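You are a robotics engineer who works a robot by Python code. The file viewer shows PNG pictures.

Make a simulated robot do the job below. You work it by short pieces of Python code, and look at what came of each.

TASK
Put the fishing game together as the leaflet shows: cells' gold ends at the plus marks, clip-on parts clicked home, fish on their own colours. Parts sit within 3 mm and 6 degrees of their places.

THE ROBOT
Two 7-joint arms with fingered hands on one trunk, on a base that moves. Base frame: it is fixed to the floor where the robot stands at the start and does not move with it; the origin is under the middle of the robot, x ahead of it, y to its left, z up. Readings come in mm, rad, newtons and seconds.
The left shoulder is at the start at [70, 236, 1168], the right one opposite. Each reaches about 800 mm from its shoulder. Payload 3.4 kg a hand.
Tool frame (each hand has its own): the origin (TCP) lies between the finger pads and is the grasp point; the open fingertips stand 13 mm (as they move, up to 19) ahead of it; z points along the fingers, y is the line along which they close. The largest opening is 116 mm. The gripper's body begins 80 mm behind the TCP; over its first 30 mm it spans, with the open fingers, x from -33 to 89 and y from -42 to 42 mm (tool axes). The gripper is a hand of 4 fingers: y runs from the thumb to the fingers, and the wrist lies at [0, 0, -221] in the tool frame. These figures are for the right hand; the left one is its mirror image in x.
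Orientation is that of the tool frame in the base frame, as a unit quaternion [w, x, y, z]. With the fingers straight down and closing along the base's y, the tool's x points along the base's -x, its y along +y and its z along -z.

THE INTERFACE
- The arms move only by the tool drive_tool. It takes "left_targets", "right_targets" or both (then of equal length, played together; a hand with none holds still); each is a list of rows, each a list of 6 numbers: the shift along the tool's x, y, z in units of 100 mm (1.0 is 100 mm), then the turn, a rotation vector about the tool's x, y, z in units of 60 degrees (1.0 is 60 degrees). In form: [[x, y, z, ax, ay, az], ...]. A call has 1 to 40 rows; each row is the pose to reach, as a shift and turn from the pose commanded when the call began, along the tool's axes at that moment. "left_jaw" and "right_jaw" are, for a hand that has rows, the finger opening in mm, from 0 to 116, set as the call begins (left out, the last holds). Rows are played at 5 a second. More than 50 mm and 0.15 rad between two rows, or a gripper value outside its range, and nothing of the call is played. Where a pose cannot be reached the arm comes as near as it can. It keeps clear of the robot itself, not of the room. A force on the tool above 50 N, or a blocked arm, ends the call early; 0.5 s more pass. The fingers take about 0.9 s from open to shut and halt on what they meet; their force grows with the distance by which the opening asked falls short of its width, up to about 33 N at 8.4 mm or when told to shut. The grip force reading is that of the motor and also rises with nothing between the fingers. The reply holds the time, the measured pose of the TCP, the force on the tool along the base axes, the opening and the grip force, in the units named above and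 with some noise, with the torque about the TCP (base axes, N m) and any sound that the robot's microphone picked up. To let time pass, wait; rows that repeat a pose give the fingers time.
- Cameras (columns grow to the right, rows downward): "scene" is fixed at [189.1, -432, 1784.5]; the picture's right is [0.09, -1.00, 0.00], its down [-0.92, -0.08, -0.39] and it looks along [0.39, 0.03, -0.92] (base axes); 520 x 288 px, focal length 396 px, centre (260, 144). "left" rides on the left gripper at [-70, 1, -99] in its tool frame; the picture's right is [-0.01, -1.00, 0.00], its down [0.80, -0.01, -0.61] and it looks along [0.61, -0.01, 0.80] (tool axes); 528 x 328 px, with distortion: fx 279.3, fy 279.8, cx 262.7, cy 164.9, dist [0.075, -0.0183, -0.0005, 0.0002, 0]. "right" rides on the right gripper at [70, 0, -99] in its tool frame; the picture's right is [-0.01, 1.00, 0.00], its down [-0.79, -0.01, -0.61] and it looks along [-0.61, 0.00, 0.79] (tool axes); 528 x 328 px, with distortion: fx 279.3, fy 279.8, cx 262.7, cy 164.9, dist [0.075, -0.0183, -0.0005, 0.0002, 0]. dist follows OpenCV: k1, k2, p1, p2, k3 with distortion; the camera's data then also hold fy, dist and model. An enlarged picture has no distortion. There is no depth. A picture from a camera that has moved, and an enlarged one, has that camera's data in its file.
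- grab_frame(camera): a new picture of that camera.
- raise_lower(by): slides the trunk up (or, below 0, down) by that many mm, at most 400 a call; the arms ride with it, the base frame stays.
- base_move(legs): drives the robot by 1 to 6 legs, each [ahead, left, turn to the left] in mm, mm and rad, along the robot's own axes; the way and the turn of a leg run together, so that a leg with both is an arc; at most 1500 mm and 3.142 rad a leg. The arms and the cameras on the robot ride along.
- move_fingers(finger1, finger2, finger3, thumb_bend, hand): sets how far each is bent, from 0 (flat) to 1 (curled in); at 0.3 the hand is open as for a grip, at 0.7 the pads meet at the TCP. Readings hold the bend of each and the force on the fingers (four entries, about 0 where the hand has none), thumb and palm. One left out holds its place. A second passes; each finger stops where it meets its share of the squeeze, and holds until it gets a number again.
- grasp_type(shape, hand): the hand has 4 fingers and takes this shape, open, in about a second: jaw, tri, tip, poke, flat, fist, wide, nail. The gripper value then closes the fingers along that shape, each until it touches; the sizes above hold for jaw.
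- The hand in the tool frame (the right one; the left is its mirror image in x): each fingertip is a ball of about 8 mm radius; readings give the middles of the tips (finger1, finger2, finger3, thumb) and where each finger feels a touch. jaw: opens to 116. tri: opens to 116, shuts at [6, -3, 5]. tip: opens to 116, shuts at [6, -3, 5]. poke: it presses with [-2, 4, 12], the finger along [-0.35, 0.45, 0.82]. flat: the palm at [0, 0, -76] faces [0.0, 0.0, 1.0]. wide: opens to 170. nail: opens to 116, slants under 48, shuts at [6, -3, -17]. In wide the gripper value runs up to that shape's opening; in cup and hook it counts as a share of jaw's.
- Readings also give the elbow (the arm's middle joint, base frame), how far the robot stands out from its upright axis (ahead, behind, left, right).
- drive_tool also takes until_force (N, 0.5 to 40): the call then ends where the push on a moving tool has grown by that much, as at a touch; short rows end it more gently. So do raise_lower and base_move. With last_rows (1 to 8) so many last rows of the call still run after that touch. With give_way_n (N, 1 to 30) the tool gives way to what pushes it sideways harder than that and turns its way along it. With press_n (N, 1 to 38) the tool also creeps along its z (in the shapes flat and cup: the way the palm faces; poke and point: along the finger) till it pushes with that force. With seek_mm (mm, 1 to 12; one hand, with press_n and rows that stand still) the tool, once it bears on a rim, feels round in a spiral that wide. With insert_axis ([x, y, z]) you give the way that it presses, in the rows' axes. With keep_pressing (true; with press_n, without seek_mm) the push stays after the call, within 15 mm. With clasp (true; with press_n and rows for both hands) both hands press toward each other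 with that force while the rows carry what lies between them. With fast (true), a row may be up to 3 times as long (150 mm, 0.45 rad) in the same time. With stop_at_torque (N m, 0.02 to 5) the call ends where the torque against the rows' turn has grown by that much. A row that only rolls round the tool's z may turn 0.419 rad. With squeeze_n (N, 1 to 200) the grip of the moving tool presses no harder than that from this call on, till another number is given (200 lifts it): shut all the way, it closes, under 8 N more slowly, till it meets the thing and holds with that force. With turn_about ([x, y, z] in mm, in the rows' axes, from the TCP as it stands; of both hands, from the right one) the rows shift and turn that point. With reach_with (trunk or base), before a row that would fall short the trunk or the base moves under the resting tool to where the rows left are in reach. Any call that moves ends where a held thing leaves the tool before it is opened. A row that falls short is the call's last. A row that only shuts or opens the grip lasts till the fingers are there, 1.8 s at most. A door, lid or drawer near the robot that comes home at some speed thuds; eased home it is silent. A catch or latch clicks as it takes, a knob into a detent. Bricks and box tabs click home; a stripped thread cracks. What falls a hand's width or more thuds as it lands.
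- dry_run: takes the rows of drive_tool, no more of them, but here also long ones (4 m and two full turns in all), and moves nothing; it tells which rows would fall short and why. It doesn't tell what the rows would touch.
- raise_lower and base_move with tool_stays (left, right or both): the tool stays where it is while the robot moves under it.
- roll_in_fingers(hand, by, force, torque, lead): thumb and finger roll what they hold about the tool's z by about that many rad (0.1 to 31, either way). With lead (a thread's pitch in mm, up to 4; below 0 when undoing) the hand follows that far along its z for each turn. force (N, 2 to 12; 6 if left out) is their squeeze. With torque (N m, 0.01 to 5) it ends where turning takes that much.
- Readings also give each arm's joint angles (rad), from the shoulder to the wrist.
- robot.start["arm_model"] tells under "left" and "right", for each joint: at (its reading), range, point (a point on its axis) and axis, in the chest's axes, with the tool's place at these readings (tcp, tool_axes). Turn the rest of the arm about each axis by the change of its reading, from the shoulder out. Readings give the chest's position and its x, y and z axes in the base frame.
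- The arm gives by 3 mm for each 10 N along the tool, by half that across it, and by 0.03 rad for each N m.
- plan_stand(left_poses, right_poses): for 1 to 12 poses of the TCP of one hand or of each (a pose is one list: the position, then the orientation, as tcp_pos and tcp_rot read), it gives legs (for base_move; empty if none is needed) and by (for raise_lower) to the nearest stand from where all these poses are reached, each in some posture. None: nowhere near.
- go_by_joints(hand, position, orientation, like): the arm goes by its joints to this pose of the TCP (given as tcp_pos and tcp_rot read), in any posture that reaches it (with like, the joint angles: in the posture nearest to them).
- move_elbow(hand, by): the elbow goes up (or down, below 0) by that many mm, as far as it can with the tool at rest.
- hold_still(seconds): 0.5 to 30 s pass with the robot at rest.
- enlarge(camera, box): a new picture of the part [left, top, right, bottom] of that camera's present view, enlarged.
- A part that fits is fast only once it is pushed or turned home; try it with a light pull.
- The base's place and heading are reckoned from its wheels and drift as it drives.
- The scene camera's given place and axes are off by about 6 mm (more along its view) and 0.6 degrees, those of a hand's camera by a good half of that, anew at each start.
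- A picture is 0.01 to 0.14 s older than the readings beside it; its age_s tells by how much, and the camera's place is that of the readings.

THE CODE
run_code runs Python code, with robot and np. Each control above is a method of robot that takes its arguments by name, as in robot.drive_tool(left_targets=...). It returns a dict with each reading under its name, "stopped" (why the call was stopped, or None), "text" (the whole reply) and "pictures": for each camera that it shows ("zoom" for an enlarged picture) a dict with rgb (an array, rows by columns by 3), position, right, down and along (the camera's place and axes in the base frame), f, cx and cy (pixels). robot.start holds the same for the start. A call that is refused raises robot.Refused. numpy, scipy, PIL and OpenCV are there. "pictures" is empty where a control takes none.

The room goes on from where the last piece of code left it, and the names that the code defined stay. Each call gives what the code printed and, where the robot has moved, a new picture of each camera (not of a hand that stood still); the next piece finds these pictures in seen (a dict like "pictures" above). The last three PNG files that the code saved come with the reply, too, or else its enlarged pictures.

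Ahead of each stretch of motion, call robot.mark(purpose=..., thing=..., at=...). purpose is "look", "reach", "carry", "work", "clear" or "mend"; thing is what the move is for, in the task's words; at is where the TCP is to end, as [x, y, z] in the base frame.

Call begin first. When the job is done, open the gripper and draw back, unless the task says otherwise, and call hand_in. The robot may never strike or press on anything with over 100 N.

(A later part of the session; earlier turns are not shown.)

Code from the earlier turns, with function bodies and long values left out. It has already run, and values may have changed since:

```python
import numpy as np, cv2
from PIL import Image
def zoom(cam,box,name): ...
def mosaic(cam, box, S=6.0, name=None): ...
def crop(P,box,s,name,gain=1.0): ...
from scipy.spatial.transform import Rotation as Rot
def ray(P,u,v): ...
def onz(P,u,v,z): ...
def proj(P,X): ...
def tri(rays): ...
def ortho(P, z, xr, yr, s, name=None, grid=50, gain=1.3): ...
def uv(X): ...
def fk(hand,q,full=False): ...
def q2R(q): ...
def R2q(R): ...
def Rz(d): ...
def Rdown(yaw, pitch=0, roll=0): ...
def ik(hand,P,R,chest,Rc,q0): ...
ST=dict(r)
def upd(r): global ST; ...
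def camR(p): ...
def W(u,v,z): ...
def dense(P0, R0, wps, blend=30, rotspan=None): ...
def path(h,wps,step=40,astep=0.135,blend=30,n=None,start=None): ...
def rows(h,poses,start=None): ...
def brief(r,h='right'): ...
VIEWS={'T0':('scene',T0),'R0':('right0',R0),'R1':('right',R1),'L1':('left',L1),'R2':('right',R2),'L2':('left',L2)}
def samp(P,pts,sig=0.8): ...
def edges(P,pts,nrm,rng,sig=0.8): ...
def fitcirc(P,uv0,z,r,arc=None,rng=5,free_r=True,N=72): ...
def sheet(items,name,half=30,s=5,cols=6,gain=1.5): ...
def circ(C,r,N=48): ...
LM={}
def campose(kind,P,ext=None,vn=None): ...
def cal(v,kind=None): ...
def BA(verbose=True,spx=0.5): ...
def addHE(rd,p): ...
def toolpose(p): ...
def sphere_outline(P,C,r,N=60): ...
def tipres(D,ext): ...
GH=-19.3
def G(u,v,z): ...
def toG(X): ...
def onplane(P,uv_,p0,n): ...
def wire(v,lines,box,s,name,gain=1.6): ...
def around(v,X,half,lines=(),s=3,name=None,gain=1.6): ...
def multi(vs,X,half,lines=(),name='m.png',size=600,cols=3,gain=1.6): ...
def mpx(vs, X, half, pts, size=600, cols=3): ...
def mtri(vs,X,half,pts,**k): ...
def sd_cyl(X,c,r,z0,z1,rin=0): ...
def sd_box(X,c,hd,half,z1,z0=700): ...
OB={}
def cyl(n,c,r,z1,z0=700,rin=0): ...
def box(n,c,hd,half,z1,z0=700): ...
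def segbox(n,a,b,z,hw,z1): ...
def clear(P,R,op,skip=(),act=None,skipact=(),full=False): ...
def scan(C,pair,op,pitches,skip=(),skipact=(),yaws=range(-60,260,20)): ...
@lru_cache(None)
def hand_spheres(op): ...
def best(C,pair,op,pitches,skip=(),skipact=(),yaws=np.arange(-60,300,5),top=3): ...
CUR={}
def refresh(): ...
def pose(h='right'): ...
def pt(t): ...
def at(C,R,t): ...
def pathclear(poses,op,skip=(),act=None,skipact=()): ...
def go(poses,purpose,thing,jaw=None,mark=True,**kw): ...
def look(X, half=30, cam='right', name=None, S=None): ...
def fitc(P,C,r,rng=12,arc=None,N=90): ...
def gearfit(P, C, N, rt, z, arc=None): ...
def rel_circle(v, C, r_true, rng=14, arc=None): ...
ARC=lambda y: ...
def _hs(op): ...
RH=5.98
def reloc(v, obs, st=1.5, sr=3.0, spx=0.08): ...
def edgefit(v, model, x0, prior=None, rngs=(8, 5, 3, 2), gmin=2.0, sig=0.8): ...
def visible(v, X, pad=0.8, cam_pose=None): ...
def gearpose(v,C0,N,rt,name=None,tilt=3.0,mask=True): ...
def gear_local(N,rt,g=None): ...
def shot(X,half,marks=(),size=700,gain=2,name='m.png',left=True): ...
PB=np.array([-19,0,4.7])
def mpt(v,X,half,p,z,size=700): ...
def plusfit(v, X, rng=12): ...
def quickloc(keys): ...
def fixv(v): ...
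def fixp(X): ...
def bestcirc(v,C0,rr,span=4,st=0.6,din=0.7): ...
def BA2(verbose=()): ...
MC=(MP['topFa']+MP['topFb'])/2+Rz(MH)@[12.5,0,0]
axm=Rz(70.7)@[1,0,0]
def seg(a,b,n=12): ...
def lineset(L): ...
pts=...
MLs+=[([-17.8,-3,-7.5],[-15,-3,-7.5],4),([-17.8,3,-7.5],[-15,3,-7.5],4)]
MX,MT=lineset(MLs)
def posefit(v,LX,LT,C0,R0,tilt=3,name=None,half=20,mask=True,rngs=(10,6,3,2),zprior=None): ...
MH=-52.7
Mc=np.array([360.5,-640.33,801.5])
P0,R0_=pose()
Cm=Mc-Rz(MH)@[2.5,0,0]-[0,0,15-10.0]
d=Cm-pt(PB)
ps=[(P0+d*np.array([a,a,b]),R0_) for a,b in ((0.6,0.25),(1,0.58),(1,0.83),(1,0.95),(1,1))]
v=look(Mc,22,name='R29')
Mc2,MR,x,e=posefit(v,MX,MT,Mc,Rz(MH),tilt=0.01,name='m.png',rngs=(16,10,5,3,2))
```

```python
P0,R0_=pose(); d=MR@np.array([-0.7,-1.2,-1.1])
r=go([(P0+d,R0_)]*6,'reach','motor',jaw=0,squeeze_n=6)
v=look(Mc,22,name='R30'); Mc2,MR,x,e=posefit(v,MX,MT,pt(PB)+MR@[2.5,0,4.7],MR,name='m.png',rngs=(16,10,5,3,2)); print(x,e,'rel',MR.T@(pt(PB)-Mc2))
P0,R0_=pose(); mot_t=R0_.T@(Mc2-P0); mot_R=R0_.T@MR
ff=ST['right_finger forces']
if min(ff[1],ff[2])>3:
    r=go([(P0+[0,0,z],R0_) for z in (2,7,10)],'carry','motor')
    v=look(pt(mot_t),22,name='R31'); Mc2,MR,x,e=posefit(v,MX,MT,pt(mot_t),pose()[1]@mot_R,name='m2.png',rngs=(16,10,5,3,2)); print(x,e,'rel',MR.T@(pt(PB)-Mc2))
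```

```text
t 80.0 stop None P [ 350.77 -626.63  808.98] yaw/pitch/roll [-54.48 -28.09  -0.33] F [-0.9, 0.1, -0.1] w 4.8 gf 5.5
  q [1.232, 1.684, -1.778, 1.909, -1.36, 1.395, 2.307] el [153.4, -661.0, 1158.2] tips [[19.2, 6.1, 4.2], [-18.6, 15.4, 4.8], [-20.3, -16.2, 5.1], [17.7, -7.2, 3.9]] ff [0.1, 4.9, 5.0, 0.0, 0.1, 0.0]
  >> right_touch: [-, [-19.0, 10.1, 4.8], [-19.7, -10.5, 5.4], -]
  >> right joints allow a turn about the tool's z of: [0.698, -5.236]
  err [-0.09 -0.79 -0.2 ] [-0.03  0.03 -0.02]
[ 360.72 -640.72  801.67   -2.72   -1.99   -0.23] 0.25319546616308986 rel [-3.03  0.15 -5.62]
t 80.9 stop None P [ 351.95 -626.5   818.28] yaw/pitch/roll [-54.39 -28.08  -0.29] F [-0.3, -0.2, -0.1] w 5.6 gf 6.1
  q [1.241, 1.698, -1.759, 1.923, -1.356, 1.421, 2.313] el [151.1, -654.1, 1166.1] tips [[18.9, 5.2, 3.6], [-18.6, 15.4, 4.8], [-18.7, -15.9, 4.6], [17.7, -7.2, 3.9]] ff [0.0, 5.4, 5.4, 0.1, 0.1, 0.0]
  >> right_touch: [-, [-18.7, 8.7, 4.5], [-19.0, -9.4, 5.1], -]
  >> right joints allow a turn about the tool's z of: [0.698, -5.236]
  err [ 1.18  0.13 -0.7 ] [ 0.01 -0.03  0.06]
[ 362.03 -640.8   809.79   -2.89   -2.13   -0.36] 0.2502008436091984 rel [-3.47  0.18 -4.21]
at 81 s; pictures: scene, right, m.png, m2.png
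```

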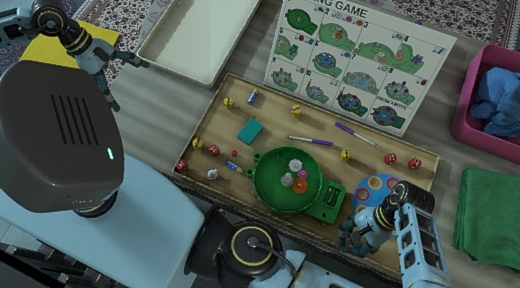

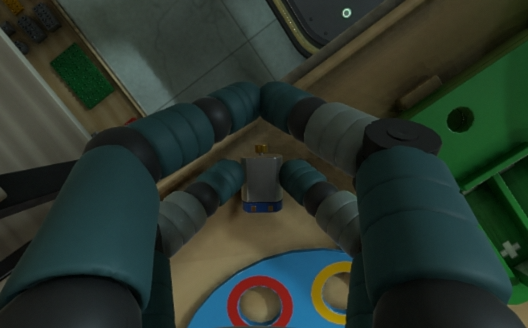

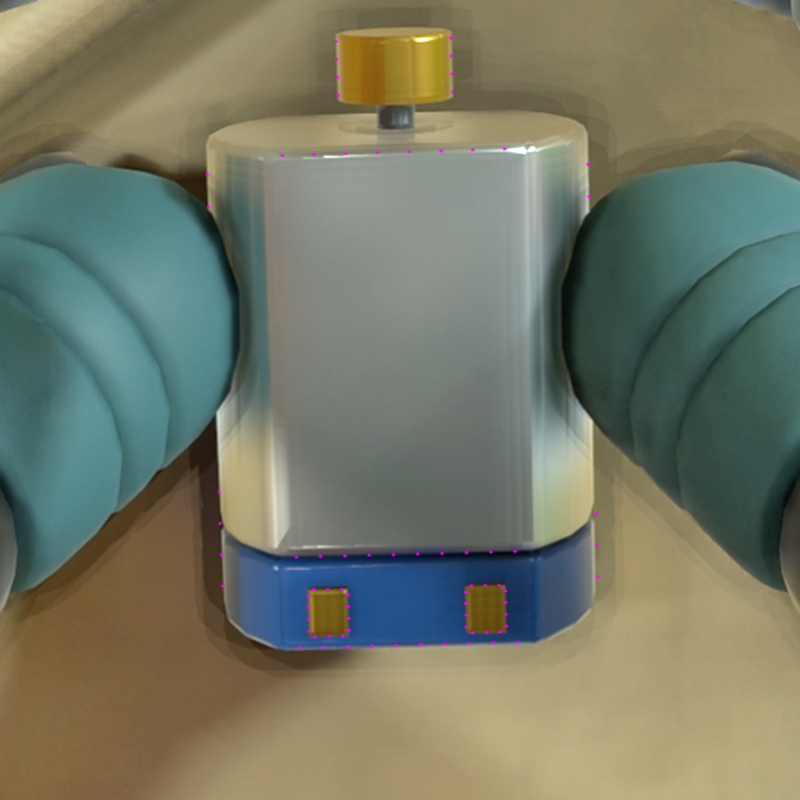

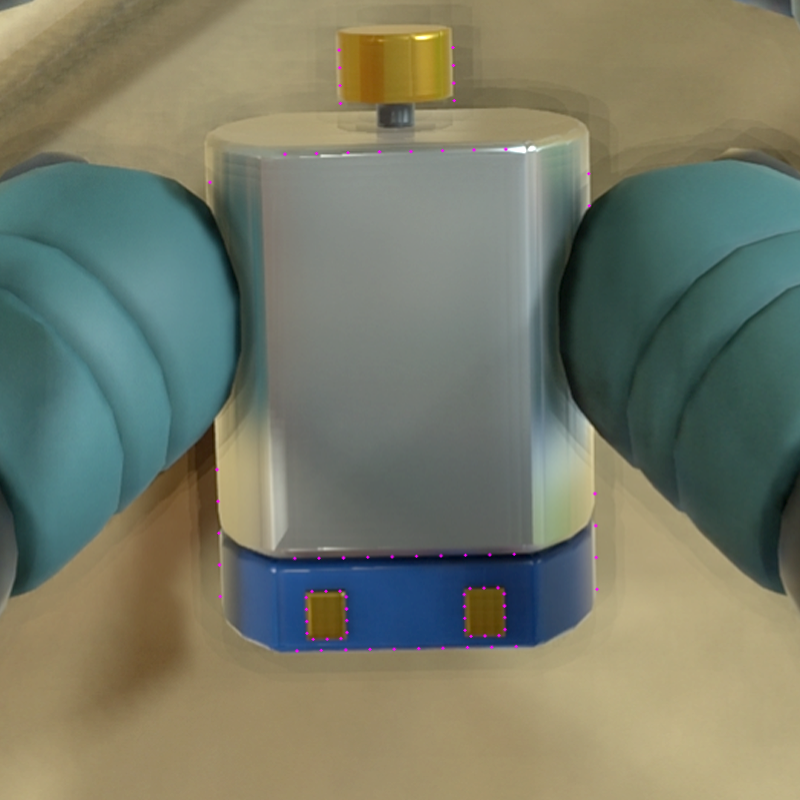

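```python
def tune(v,LX,LT,C,R,groups,rng=4):
    # shift each line of the model within the horizontal plane so that it matches this picture
    X=LX@R.T+C; T=LT@R.T; p=proj(v,X); t=proj(v,X+0.01*T)-p; t/=np.linalg.norm(t,axis=1)[:,None]; n=np.stack([t[:,1],-t[:,0]],-1)
    s,g=edges(v,p,n,rng); N=np.cross(LT,[0,0,1.]); k=np.sum((proj(v,X+0.01*N@R.T)-p)*n,1)/0.01
    out=LX.copy(); i=0
    for m in groups: out[i:i+m]+=N[i:i+m]*np.median((s/k)[i:i+m]); i+=m
    return out
v29=cal('R29'); C29,R29_,x,e=posefit(v29,MX,MT,np.array([360.81,-639.62,801.2]),Rz(-52.55),tilt=0.01,mask=False,rngs=(5,3,2),zprior=0.02); print(x,e)
MX=tune(v29,MX,MT,C29,R29_,[l[2] for l in MLs])
for n in ('R29','R30','R31'):
    vv=cal(n); Pn,Rn=toolpose(VIEWS[n][1]); C,R,x,e=posefit(vv,MX,MT,(Pn+Rn@mot_t) if n!='R29' else C29,R29_,rngs=(10,5,3,2),mask=(n!='R29'),tilt=5) if n=='R31' else posefit(vv,MX[28:],MT[28:],(Pn+Rn@mot_t) if n!='R29' else C29,R29_,rngs=(10,5,3,2),mask=False,tilt=5)
    print(n,x,round(e,2),R.T@(Pn+Rn@PB-C))
vv=cal('R31'); C,R,x,e=posefit(vv,MX[28:],MT[28:],pt(mot_t),R29_,rngs=(10,5,3,2),mask=False,tilt=5); print(x,e,R.T@(pt(PB)-C))
vl=look(pt(mot_t),25,'left'); multi([vl],pt(mot_t),25,[],size=600)
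```

```text
[ 360.85 -639.69  801.2    -0.      0.      0.02] 0.2937746902030365
R29 [ 360.74 -639.71  801.43    1.37   -1.6     0.62] 0.22 [-1.76  1.15 -4.3 ]
R30 [ 360.7  -640.82  801.98    1.28   -0.86    0.09] 0.22 [-2.71  0.08 -6.13]
R31 [ 362.02 -640.82  810.48   -0.64   -0.3    -0.53] 0.25 [-3.01  0.21 -5.26]
[ 361.95 -640.94  810.27    0.74   -2.73    0.29] 0.25975640712764825 [-3.09  0.14 -5.03]
at 81 s; pictures: m.png
```

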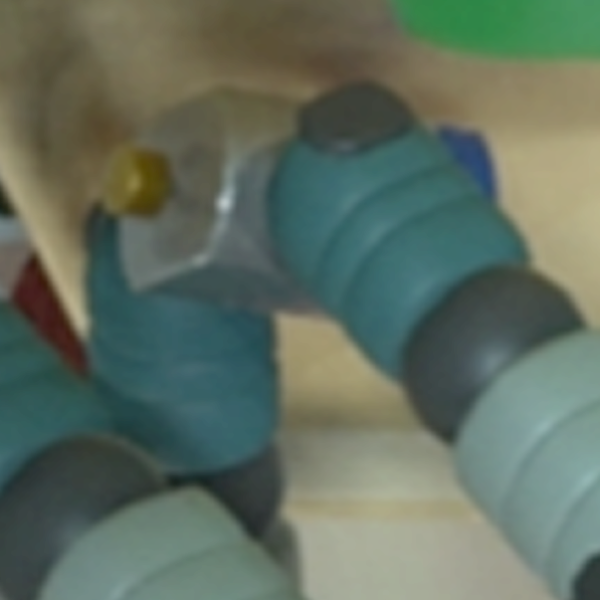

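```python
def norm_img(n,c_tool,half_px=260):
    P=VIEWS[n][1]; vv=cal(P,'right'); Pn,Rn=toolpose(P); c=proj(vv,Pn+Rn@c_tool); s=1676/P['f']
    M=np.array([[s,0,half_px-s*c[0]],[0,s,half_px-s*c[1]]]); return cv2.warpAffine(P['rgb'],M,(2*half_px,2*half_px),flags=cv2.INTER_CUBIC)
a=norm_img('R30',mot_t); b=norm_img('R31',mot_t)
def goldpts(im):
    f=im.astype(float); g=(f[...,0]-f[...,2])/(f.sum(-1)+10); out=[]
    for (x0,x1,y0,y1) in ((170,250,350,440),(270,350,350,440)):
        m=(g[y0:y1,x0:x1]>0.2); yy,xx=np.nonzero(m); out.append((xx.mean()+x0,yy.mean()+y0,m.sum()))
    m=(g[0:90,200:320]>0.33); yy,xx=np.nonzero(m); out.append((xx.mean()+200,yy.mean(),m.sum()))
    return np.array(out)
ga,gb=goldpts(a),goldpts(b); print(ga,gb,ga[1,0]-ga[0,0],gb[1,0]-gb[0,0],ga[:2,1].mean()-ga[2,1],gb[:2,1].mean()-gb[2,1])
ga_=cv2.cvtColor(a,cv2.COLOR_RGB2GRAY); gb_=cv2.cvtColor(b,cv2.COLOR_RGB2GRAY)
Image.fromarray(cv2.resize((np.dstack([ga_,gb_,gb_]).astype(float)*1.8).clip(0,255).astype(np.uint8),None,fx=2,fy=2)).save('m.png')
```

```text
[[ 201.89  413.44 1327.  ]
 [ 315.66  396.66  775.  ]
 [ 255.17   40.85 3021.  ]] [[ 210.25  399.01  746.  ]
 [ 314.08  396.96  773.  ]
 [ 254.76   41.26 2979.  ]] 113.76711670758681 103.83217088811739 364.2009850153382 356.72251600126793
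at 81 s; pictures: m.png
```

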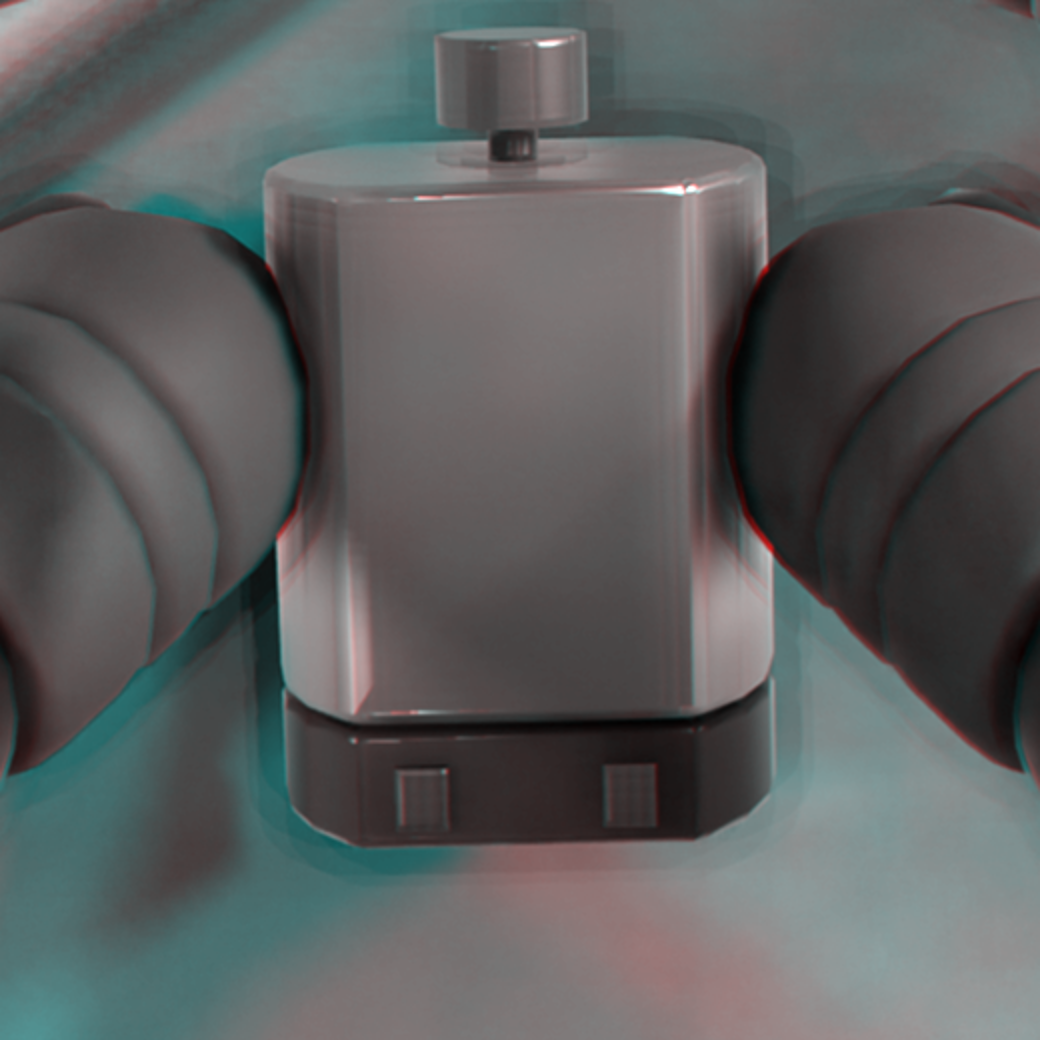

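```python
OB.pop('motor',None)
P0,R0_=pose(); Mtop=pt(PB)-R29_@np.array([-3.0,0.15,-5.3]); mot_t=R0_.T@(Mtop-P0); mot_R=R0_.T@Rz(-52.7)
def rollv(deg): return Rot.from_rotvec(axm*np.radians(deg)).as_matrix()
Rp=rollv(-3)@Rz(70.7)@mot_R.T
CRAD=G(47.3,32.85,806.2)
Rmid=Rot.from_rotvec(0.62*Rot.from_matrix(Rp@R0_.T).as_rotvec()).as_matrix()@R0_
R1_=Rot.from_rotvec(0.08*Rot.from_matrix(Rp@R0_.T).as_rotvec()).as_matrix()@R0_
ps=path('right',[at(Mtop+[6,8,42],R1_,mot_t),at(G(40,-75,868),Rmid,mot_t),at(CRAD+[0,0,52],Rp,mot_t),at(CRAD+[0,0,16],Rp,mot_t)],step=36,blend=[22,50,22],astep=0.14)
print(len(ps),pathclear(ps,(0,16.5)),[toG(P+R@mot_t).round(0).tolist() for P,R in ps])
r=go(ps,'carry','motor')
R32=mosaic('right',[130,20,440,310],4.5,'m.png'); VIEWS['R32']=('right',R32); v=cal('R32')
print({k:proj(v,LM[k]).round(0).tolist() for k in ('pin1','pin2','pin3','spin','hold1','hold2')})
```

```text
18 (6.6, 'wall', 'Bt') [[-72.0, -205.0, 827.0], [-64.0, -193.0, 850.0], [-52.0, -181.0, 855.0], [-38.0, -166.0, 857.0], [-25.0, -151.0, 859.0], [-11.0, -136.0, 860.0], [1.0, -121.0, 862.0], [14.0, -106.0, 864.0], [24.0, -90.0, 865.0], [32.0, -73.0, 866.0], [38.0, -57.0, 865.0], [42.0, -40.0, 865.0], [44.0, -22.0, 863.0], [45.0, -4.0, 862.0], [46.0, 14.0, 860.0], [46.0, 27.0, 854.0], [47.0, 33.0, 833.0], [47.0, 33.0, 822.0]]
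t 85.1 stop None P [ 546.84 -466.48  830.86] yaw/pitch/roll [ 67.46 -27.74  -3.72] F [0.1, -0.2, -0.2] w 5.5 gf 6.4
  q [1.48, 0.625, -1.936, 2.046, -1.927, 1.719, 1.518] el [425.7, -613.9, 1133.9] tips [[18.9, 5.2, 3.6], [-18.6, 15.4, 4.8], [-19.2, -14.6, 3.6], [17.7, -7.2, 3.9]] ff [0.0, 5.0, 4.8, 0.0, 0.0, 0.0]
  >> right_touch: [-, [-19.0, 8.5, 6.9], [-19.1, -9.5, 6.4], -]
  >> right joints allow a turn about the tool's z of: [1.571, -4.538]
  err [-2.27  2.22  0.92] [ 0.18 -0.11  0.07]
{'pin1': [567.0, 370.0], 'pin2': [697.0, 117.0], 'pin3': [1006.0, 44.0], 'spin': [1136.0, 372.0], 'hold1': [793.0, 1245.0], 'hold2': [1219.0, 1251.0]}
at 85 s; pictures: scene, right, m.png
```

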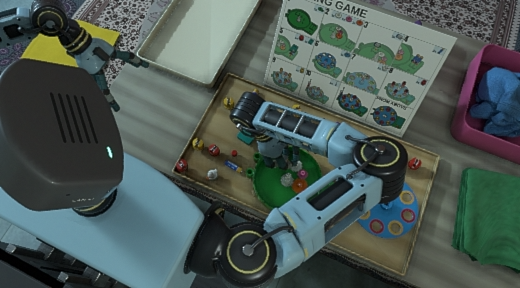

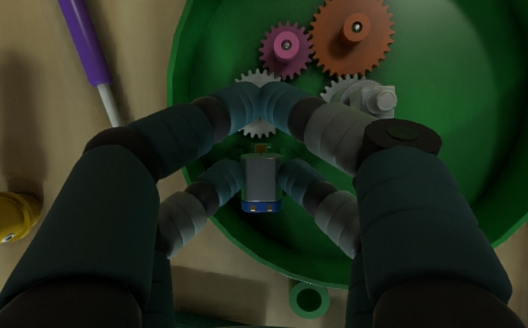

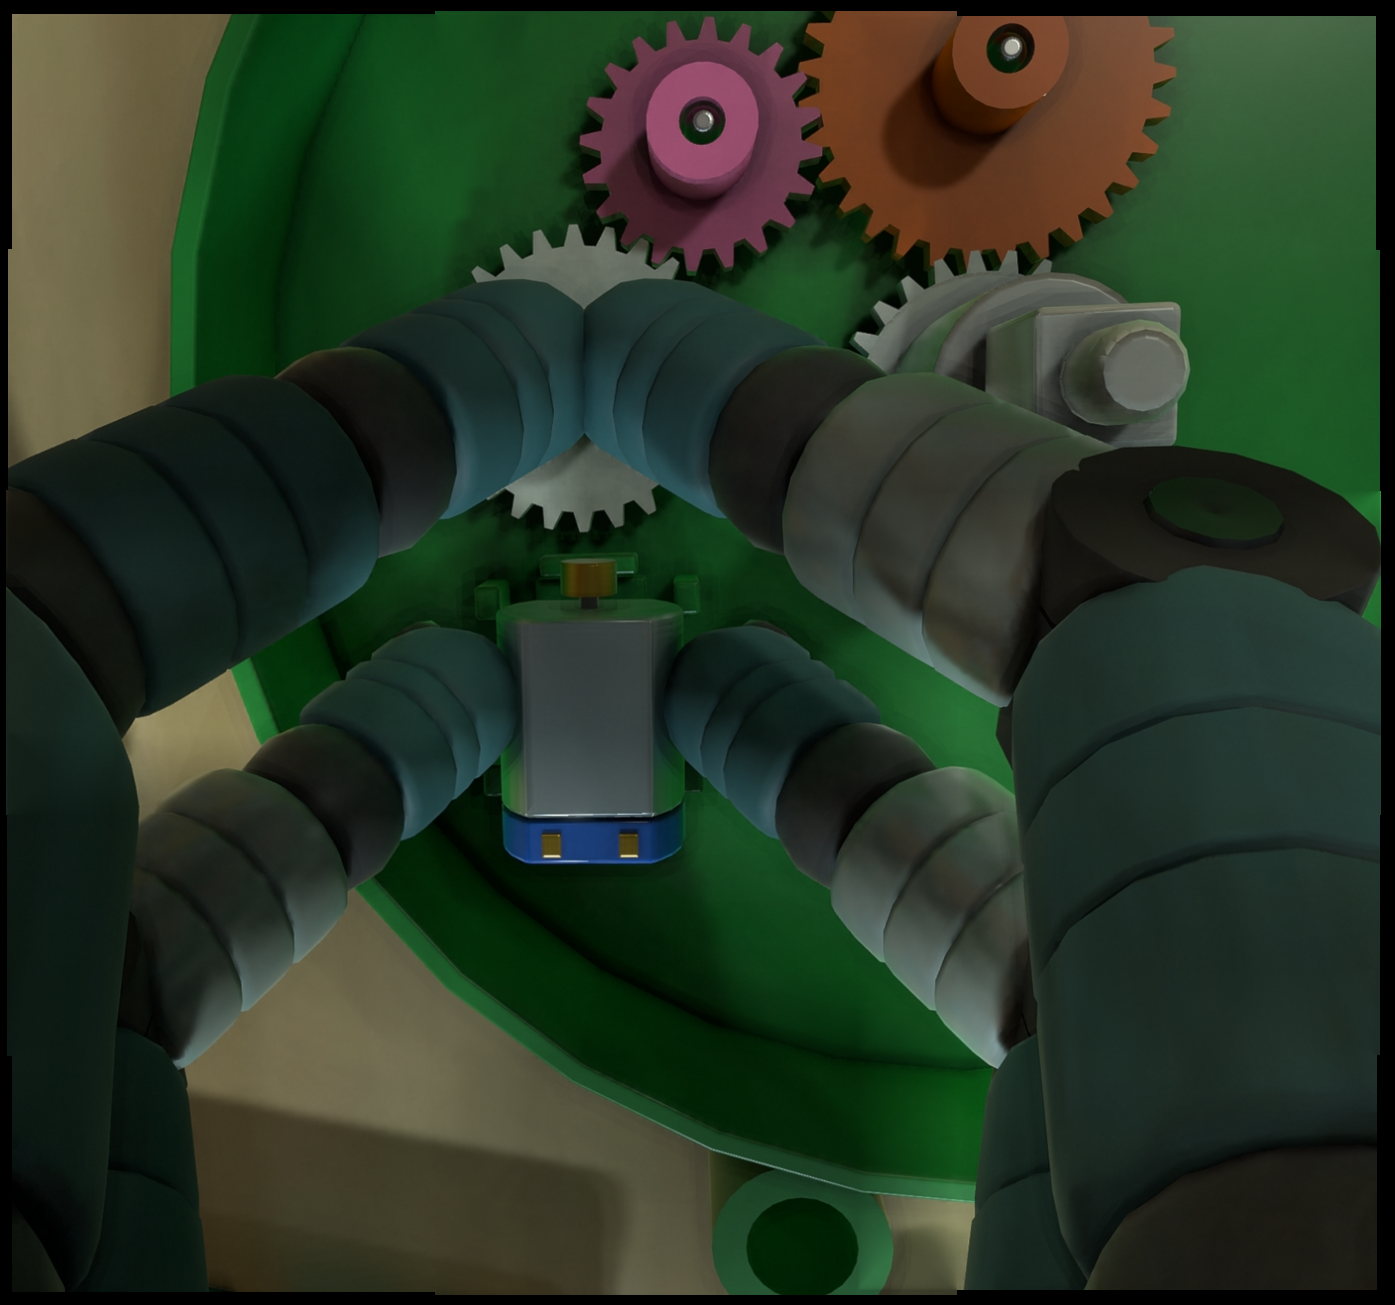

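```python
quickloc(['pin2','pin3','spin','hold1'])
v=look(pt(mot_t),24,name='R33'); vr=fixv(v)
b=norm_img('R33',mot_t); a=norm_img('R31',mot_t)
ga_=cv2.cvtColor(a,cv2.COLOR_RGB2GRAY); gb_=cv2.cvtColor(b,cv2.COLOR_RGB2GRAY)
Image.fromarray(cv2.resize((np.dstack([ga_,gb_,gb_]).astype(float)*2).clip(0,255).astype(np.uint8),None,fx=1.8,fy=1.8)).save('m2.png')
P0,R0_=pose()
C,R,x,e=posefit(vr,MX,MT,fixp(pt(mot_t)),R0_@mot_R,rngs=(12,8,5,3,2),tilt=4,name='m.png'); print(x,e,'rel',R.T@(fixp(pt(PB))-C),'G',toG(C),Rot.from_matrix(Rz(70.7).T@R).as_euler('xyz',degrees=True))
```

```text
pin2 [-0.47  0.6   0.  ] 1.1 0.22
   pin3 [-0.63  0.62  0.  ] 0.9 0.36
   spin [-0.03  2.96  0.  ] 3.04 0.57
   hold1 [-0.79  0.78  0.  ] 6.41 0.22
reloc [ -1.35  -5.4   -1.44  28.17 -10.26  -4.69] res(sig) [-2.57  4.85  3.21  0.68  0.94 -5.95 -1.83  0.27]
[ 554.27 -452.1   820.39    7.2    -1.43   -0.8 ] 0.2764276476918726 rel [-3.54  0.49 -2.65] G [ 45.69  32.68 820.39] [-1.96 -7.46 -0.81]
at 85 s; pictures: m2.png, m.png
```

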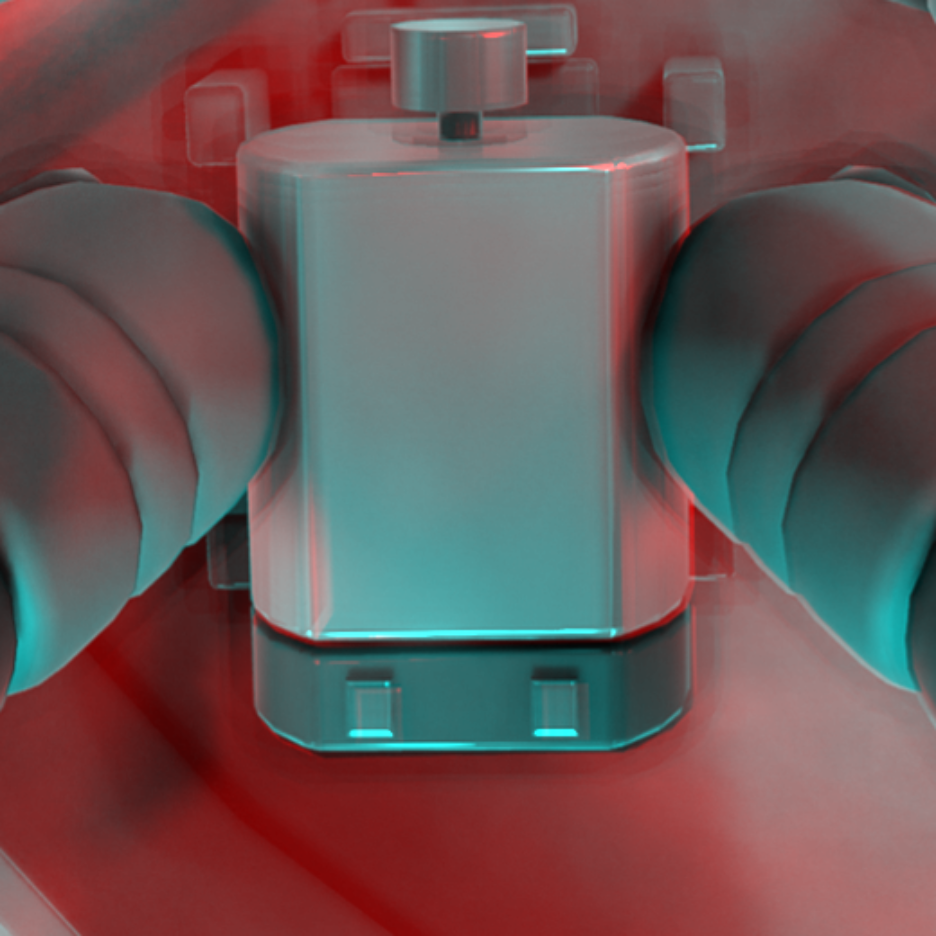

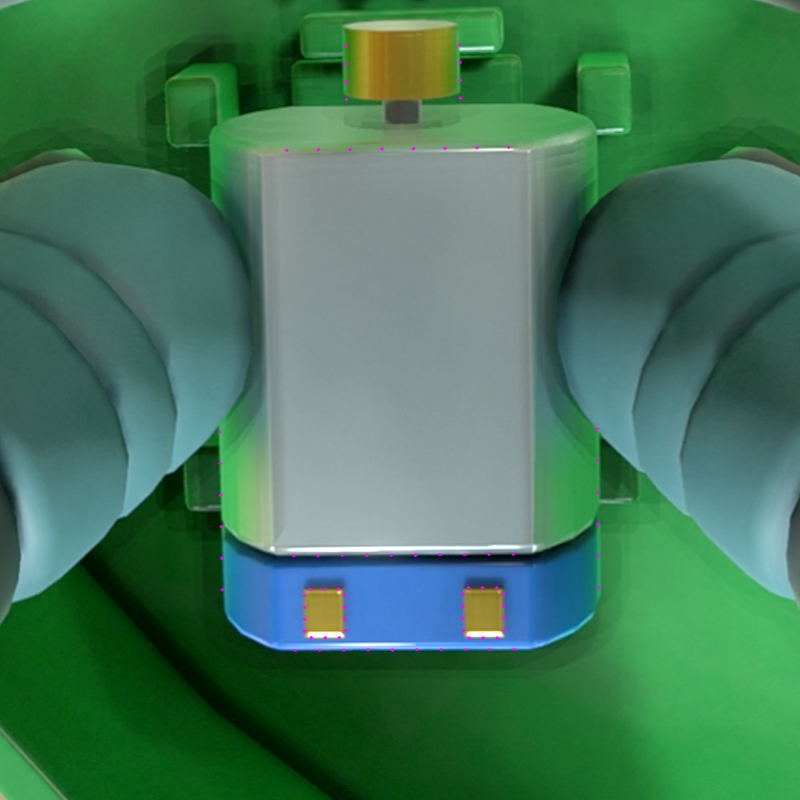

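```python
def quickloc(keys,guess=None,extra=()):
    obs=[]; v0=cal(CUR['p'],'right'); g=guess
    for k in keys:
        v=look(LM[k],9 if k.startswith('pin') else 12)
        if k.startswith('plus') or k.startswith('min'): c=plusfit(v,LM[k]); print('  ',k,onz(v,*c,LM[k][2])-LM[k])
        else:
            rr={'pin':1.1,'spi':3.05,'hol':6.3,'kho':5.65}[k[:3]]
            C0=bestcirc(v,LM[k]+(0 if g is None else g),rr,span=3 if g is None else 0.9,st=0.6 if g is None else 0.3,din=0.4 if rr<4 else 0.7)
            C,r_,e=fitc(v,C0,rr,rng=6); c=proj(v,C); print('  ',k,C-LM[k],round(r_,2),round(e,2))
            if g is None: g=C-LM[k]
        o,dd=ray(v,*c); obs.append((LM[k],proj(v0,o+dd*100)))
    vr=reloc(v0,obs+list(extra))
    Q=np.array([vr['right'],vr['down'],vr['along']]).T@np.array([v0['right'],v0['down'],v0['along']])
    CUR['fix']=(Q,vr['position']-Q@v0['position']); return CUR['fix']
quickloc(['pin2','pin3','spin','hold1']); vr=fixv(v)
Q=CUR['fix'][0]
C,R,x,e=posefit(vr,MX,MT,fixp(pt(mot_t)),Q@R0_@mot_R,rngs=(8,5,3,2),tilt=0.3,zprior=0.1); print(x,e,'G',toG(C),'bottom',toG(C+R@[0,0,-15]),Rot.from_matrix(Rz(70.7).T@R).as_euler('xyz',degrees=True))
def rect(u0,u1,v0,v1,z,n=8): return np.vstack([seg(G(u0,v0,z),G(u1,v0,z),n),seg(G(u1,v0,z),G(u1,v1,z),n),seg(G(u1,v1,z),G(u0,v1,z),n),seg(G(u0,v1,z),G(u0,v0,z),n)])
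marks=[rect(uu-1.4,uu+1.4,vv_-1.8,vv_+1.8,799.2,4) for uu in (35.4,59.25) for vv_ in (21.85,43.7)]+[rect(40.5,54.1,16.9,19.3,794.2),rect(40.5,54.1,46.4,49,800.2)]
Image.fromarray(np.hstack([around(vr,G(47.3,30,800),21,marks,800,None,2.5),around('R20',G(47.3,32,796),21,marks,800,None,3)])).save('m.png')
```

```text
pin2 [-0.47  0.6   0.  ] 1.1 0.21
   pin3 [-0.64  0.58  0.  ] 0.88 0.45
   spin [-0.59  0.15  0.  ] 3.03 0.24
   hold1 [-0.79  0.79  0.  ] 6.41 0.21
reloc [ 0.44  0.29  0.15 -5.9  -1.63 -1.9 ] res(sig) [ 1.35 -0.59 -1.66 -0.48  0.58  1.09 -0.18 -0.  ]
[ 554.72 -450.91  822.55    1.31    1.16   -0.63] 0.2701885137986808 G [ 45.72  33.95 822.55] bottom [ 46.17  34.14 807.56] [-1.7  -0.76 -0.68]
at 85 s; pictures: m.png
```

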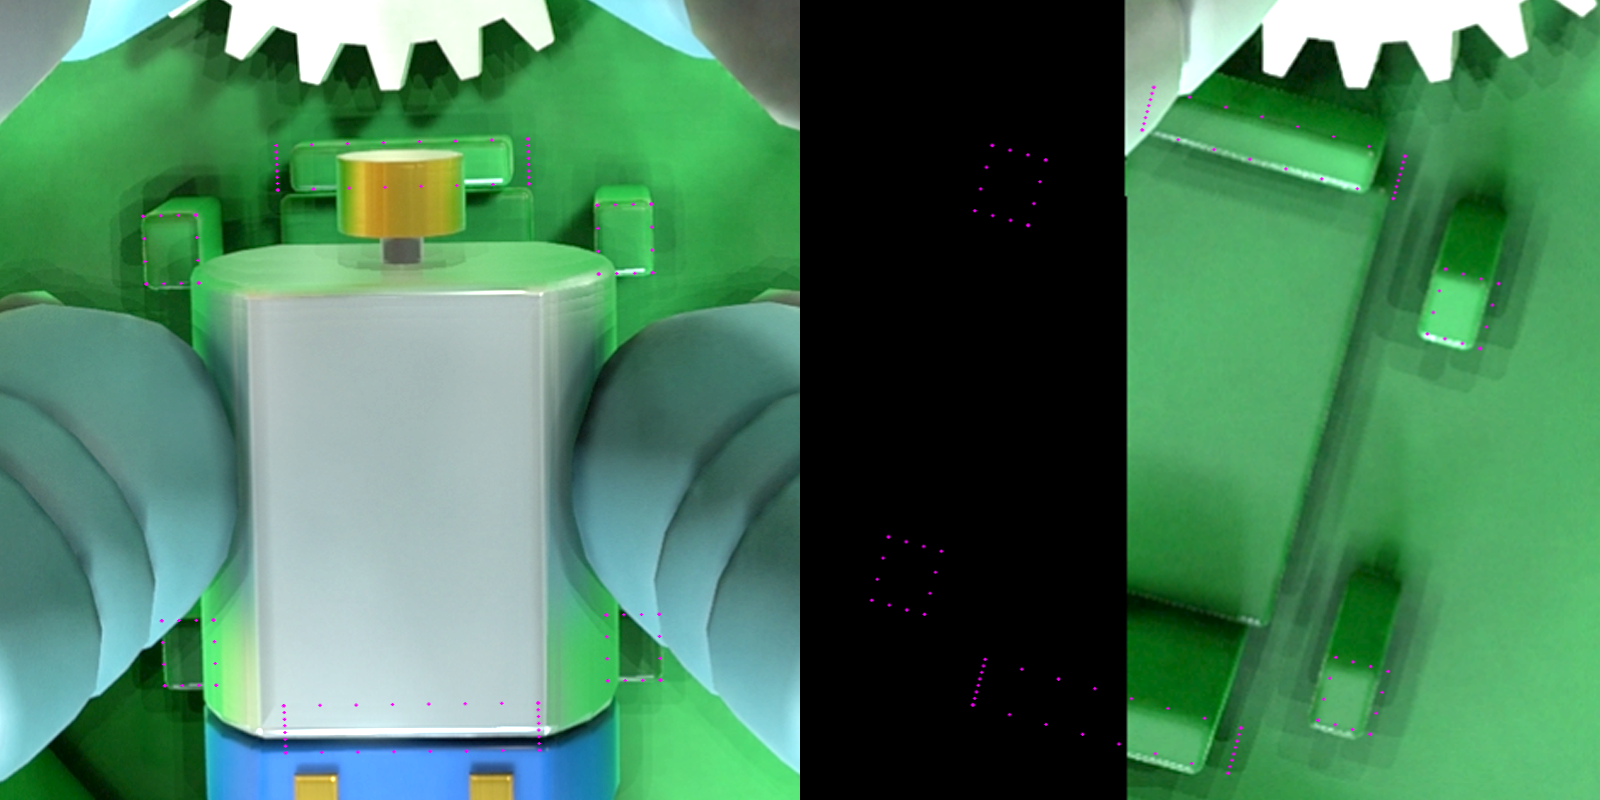

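```python
def motor_now():
    quickloc(['pin2','spin','hold1'],guess=None)
    vr=fixv(look(pt(mot_t),22)); Q=CUR['fix'][0]
    C,R,x,e=posefit(vr,MX,MT,fixp(pt(mot_t)),Q@pose()[1]@mot_R,rngs=(8,5,3,2),tilt=0.3,zprior=0.1)
    mid=C+R@[0,0,-9]; eul=Rot.from_matrix(Rz(70.7).T@R).as_euler('xyz',degrees=True); print('top',toG(C),'mid',toG(mid),eul,e); return C,mid,eul,vr
P0,R0_=pose(); H0=pt(mot_t); d=Rz(GH)@np.array([1.45,-1.2,0]); R1_=Rz(0.7)@R0_
r=go([at(H0+d*a+[0,0,z],R1_,mot_t) for a,z in ((0.7,-1.8),(1,-4.3),(1,-5.2))],'carry','motor')
C,mid,eul,vr=motor_now()
d=(G(47.4,32.8,0)-mid)*[1,1,0]; print(d)
if np.linalg.norm(d)<1.6:
    P0,R0_=pose(); zs=811.2-C[2]
    r=go([(P0+d+[0,0,z],R0_) for z in (-0.4,zs*0.4,zs*0.8,zs)],'carry','motor',until_force=4)
    C,mid,eul,vr=motor_now()
    around(vr,C,24,marks,700,'m.png',2.5)
```

```text
t 85.9 stop None P [ 549.89 -468.75  825.35] yaw/pitch/roll [ 67.88 -27.8   -3.78] F [0.6, 0.5, -0.7] w 5.5 gf 6.0
  q [1.471, 0.623, -1.943, 2.032, -1.943, 1.707, 1.504] el [428.3, -611.0, 1131.7] tips [[18.9, 5.2, 3.6], [-18.6, 15.4, 4.8], [-19.2, -14.6, 3.6], [17.7, -7.2, 3.9]] ff [0.1, 4.9, 4.8, 0.1, 0.0, 0.0]
  >> right_touch: [-, [-18.8, 8.8, 6.3], [-18.9, -10.2, 5.0], -]
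  >> right joints allow a turn about the tool's z of: [1.571, -4.538]
  err [ 1.88 -0.58 -0.31] [-0.08 -0.03 -0.26]
   pin2 [ 0.67 -0.06  0.  ] 1.1 0.2
   spin [ 0.46 -0.41  0.  ] 3.12 0.86
   hold1 [ 0.48 -0.06  0.  ] 6.39 0.19
reloc [-0.07  0.64  0.19 -3.4   3.54 -0.98] res(sig) [ 0.33 -0.9  -0.64  0.82  0.33  0.06]
top [ 47.9   33.05 817.19] mid [ 48.09  33.05 808.19] [-1.22 -0.01 -0.21] 0.27814125444305526
[-0.73 -0.01 -0.  ]
t 87.2 stop None P [ 548.41 -469.89  818.55] yaw/pitch/roll [ 67.91 -27.82  -3.8 ] F [0.1, -0.1, -1.2] w 5.5 gf 5.9
  q [1.459, 0.62, -1.951, 2.023, -1.957, 1.696, 1.506] el [427.4, -610.8, 1129.6] tips [[18.9, 5.2, 3.6], [-18.6, 15.4, 4.8], [-19.2, -14.6, 3.6], [17.7, -7.2, 3.9]] ff [0.1, 5.1, 4.7, 0.0, 0.0, 0.0]
  >> right_touch: [-, [-19.5, 9.2, 5.9], [-18.8, -10.1, 6.5], -]
  >> right joints allow a turn about the tool's z of: [1.571, -4.538]
  err [-0.75 -1.13 -0.82] [-0.02 -0.01  0.04]
   pin2 [-0.33 -0.49  0.  ] 1.11 0.16
   spin [-0.54 -0.87  0.  ] 3.1 0.83
   hold1 [-0.74 -0.51  0.  ] 6.39 0.04
reloc [ 0.83  0.97  0.26 -3.06  2.55 -2.61] res(sig) [ 0.33 -0.76 -0.49  0.73  0.16  0.04]
top [ 47.75  32.19 810.42] mid [ 47.96  32.14 801.43] [-1.37  0.28 -0.31] 0.2924629410466643
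at 87 s; pictures: scene, right, m.png
```

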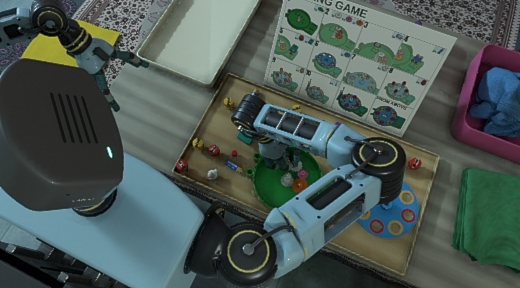

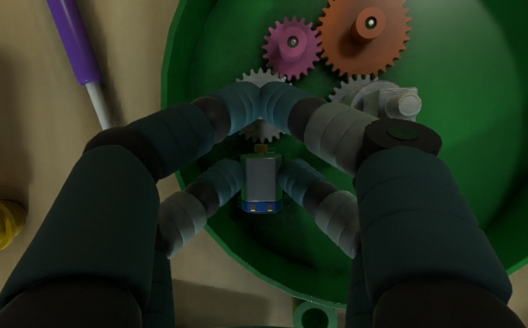

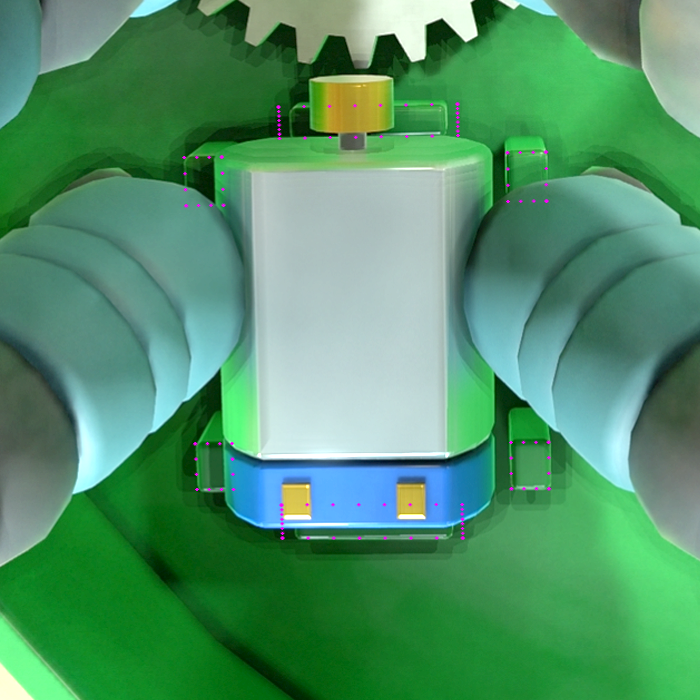

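```python
P0,R0_=pose(); d=(G(47.35,32.8,0)-mid)*[1,1,0]
r=go([(P0+d+[0,0,z],R0_) for z in (-0.5,-1.7,-3,-4.2,-5)],'carry','motor',until_force=3.5)
C,mid,eul,vr=motor_now()
around(vr,C,24,marks,700,'m.png',2.5);
```

```text
t 88.9 stop stopped in row 5 (right hand): the force on the tool changed by as much as was asked; the commanded pose now lies on the row's line, as far along as the tool got P [ 548.64 -468.52  818.19] yaw/pitch/roll [ 67.77 -27.7   -3.86] F [0.2, 0.4, 1.5] w 5.5 gf 5.9
  q [1.456, 0.62, -1.953, 2.023, -1.962, 1.693, 1.511] el [427.0, -612.1, 1128.6] tips [[18.9, 5.2, 3.6], [-18.6, 15.4, 4.8], [-19.2, -14.6, 3.6], [17.7, -7.2, 3.9]] ff [0.1, 5.7, 7.6, 0.0, 0.1, 0.1]
  >> right_touch: [-, [-19.3, 9.8, 5.6], [-18.8, -9.4, 5.8], -]
  >> right joints allow a turn about the tool's z of: [1.571, -4.538]
  >> stopped in row 5 (right hand): the force on the tool changed by as much as was asked; the commanded pose now lies on the row's line, as far along as the tool got
  err [0.6  0.55 4.64] [ 0.09 -0.1  -0.1 ]
   pin2 [ 0.75 -0.07  0.  ] 1.12 0.02
   spin [0.23 0.   0.  ] 3.08 0.25
   hold1 [0.75 1.4  0.  ] 6.47 0.02
reloc [-0.59  0.34 -1.14 -4.05  1.38 -2.75] res(sig) [ 0.01 -0.32  0.07  0.48 -0.06 -0.17]
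top [ 46.49  32.73 808.46] mid [ 46.77  32.57 799.47] [-1.77  1.05 -0.21] 0.3074268249405227
at 89 s; pictures: scene, m.png
```

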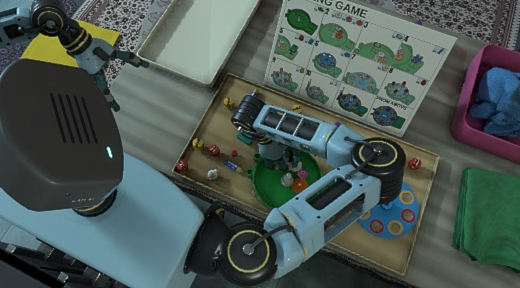

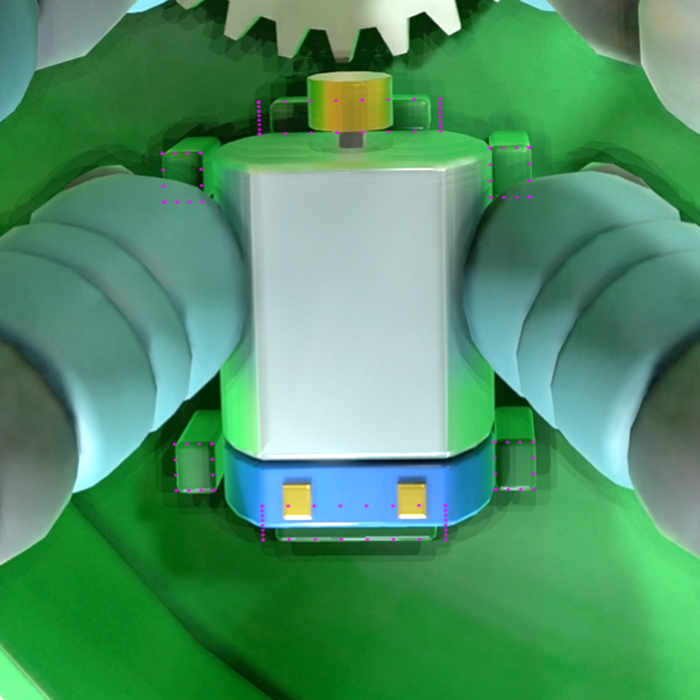

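```python
P0,R0_=pose()
r=go([(P0+Rz(GH)@[du,0,z],R0_) for du,z in ((0,0),(-0.5,2),(-0.5,9),(0,16),(0,19))],'clear','motor',jaw=21.5)
quickloc(['pin2','spin','hold1'])
vr=fixv(look(CRAD,24)); C,R,x,e=posefit(vr,MX,MT,G(47.3,32.8,807.5),Rz(70.7),rngs=(10,8,5,3,2),tilt=1,name='m.png'); print(toG(C),x,e)
vl=look(CRAD,25,'left'); multi([vl],CRAD,25,[seg(G(40,45.4,806.2),G(54,45.4,806.2)),seg(G(40,20.3,806.2),G(54,20.3,806.2)),circ(LM['pin1']+[0,0,1.1],RH)],size=700,name='m2.png')
```

```text
t 91.0 stop None P [ 548.08 -468.05  834.68] yaw/pitch/roll [ 67.93 -27.7   -3.79] F [-0.1, -0.8, -0.7] w 22.3 gf 0.1
  q [1.484, 0.632, -1.927, 2.054, -1.927, 1.726, 1.508] el [424.9, -613.1, 1135.1] tips [[18.7, 19.2, 3.7], [-19.1, 19.1, 5.1], [-18.9, -18.5, 5.5], [19.2, -19.2, 3.8]] ff [0.0, 0.0, 0.1, 0.0, 0.0, 0.1]
  >> right joints allow a turn about the tool's z of: [1.571, -4.538]
  err [-0.56  0.46 -2.51] [0.02 0.06 0.12]
   pin2 [ 0.76 -0.25  0.  ] 1.1 0.17
   spin [ 0.21 -1.06  0.  ] 3.05 0.76
   hold1 [0.56 0.2  0.  ] 6.42 0.19
reloc [  0.49   1.94   0.   -10.22   7.36  -1.75] res(sig) [ 0.42 -2.06 -1.16  2.15  0.75 -0.07]
[ 47.05  33.29 807.08] [ 555.76 -451.97  807.08    0.99   -0.61   -0.97] 0.236122289551491
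at 91 s; pictures: scene, right, m.png, m2.png
```

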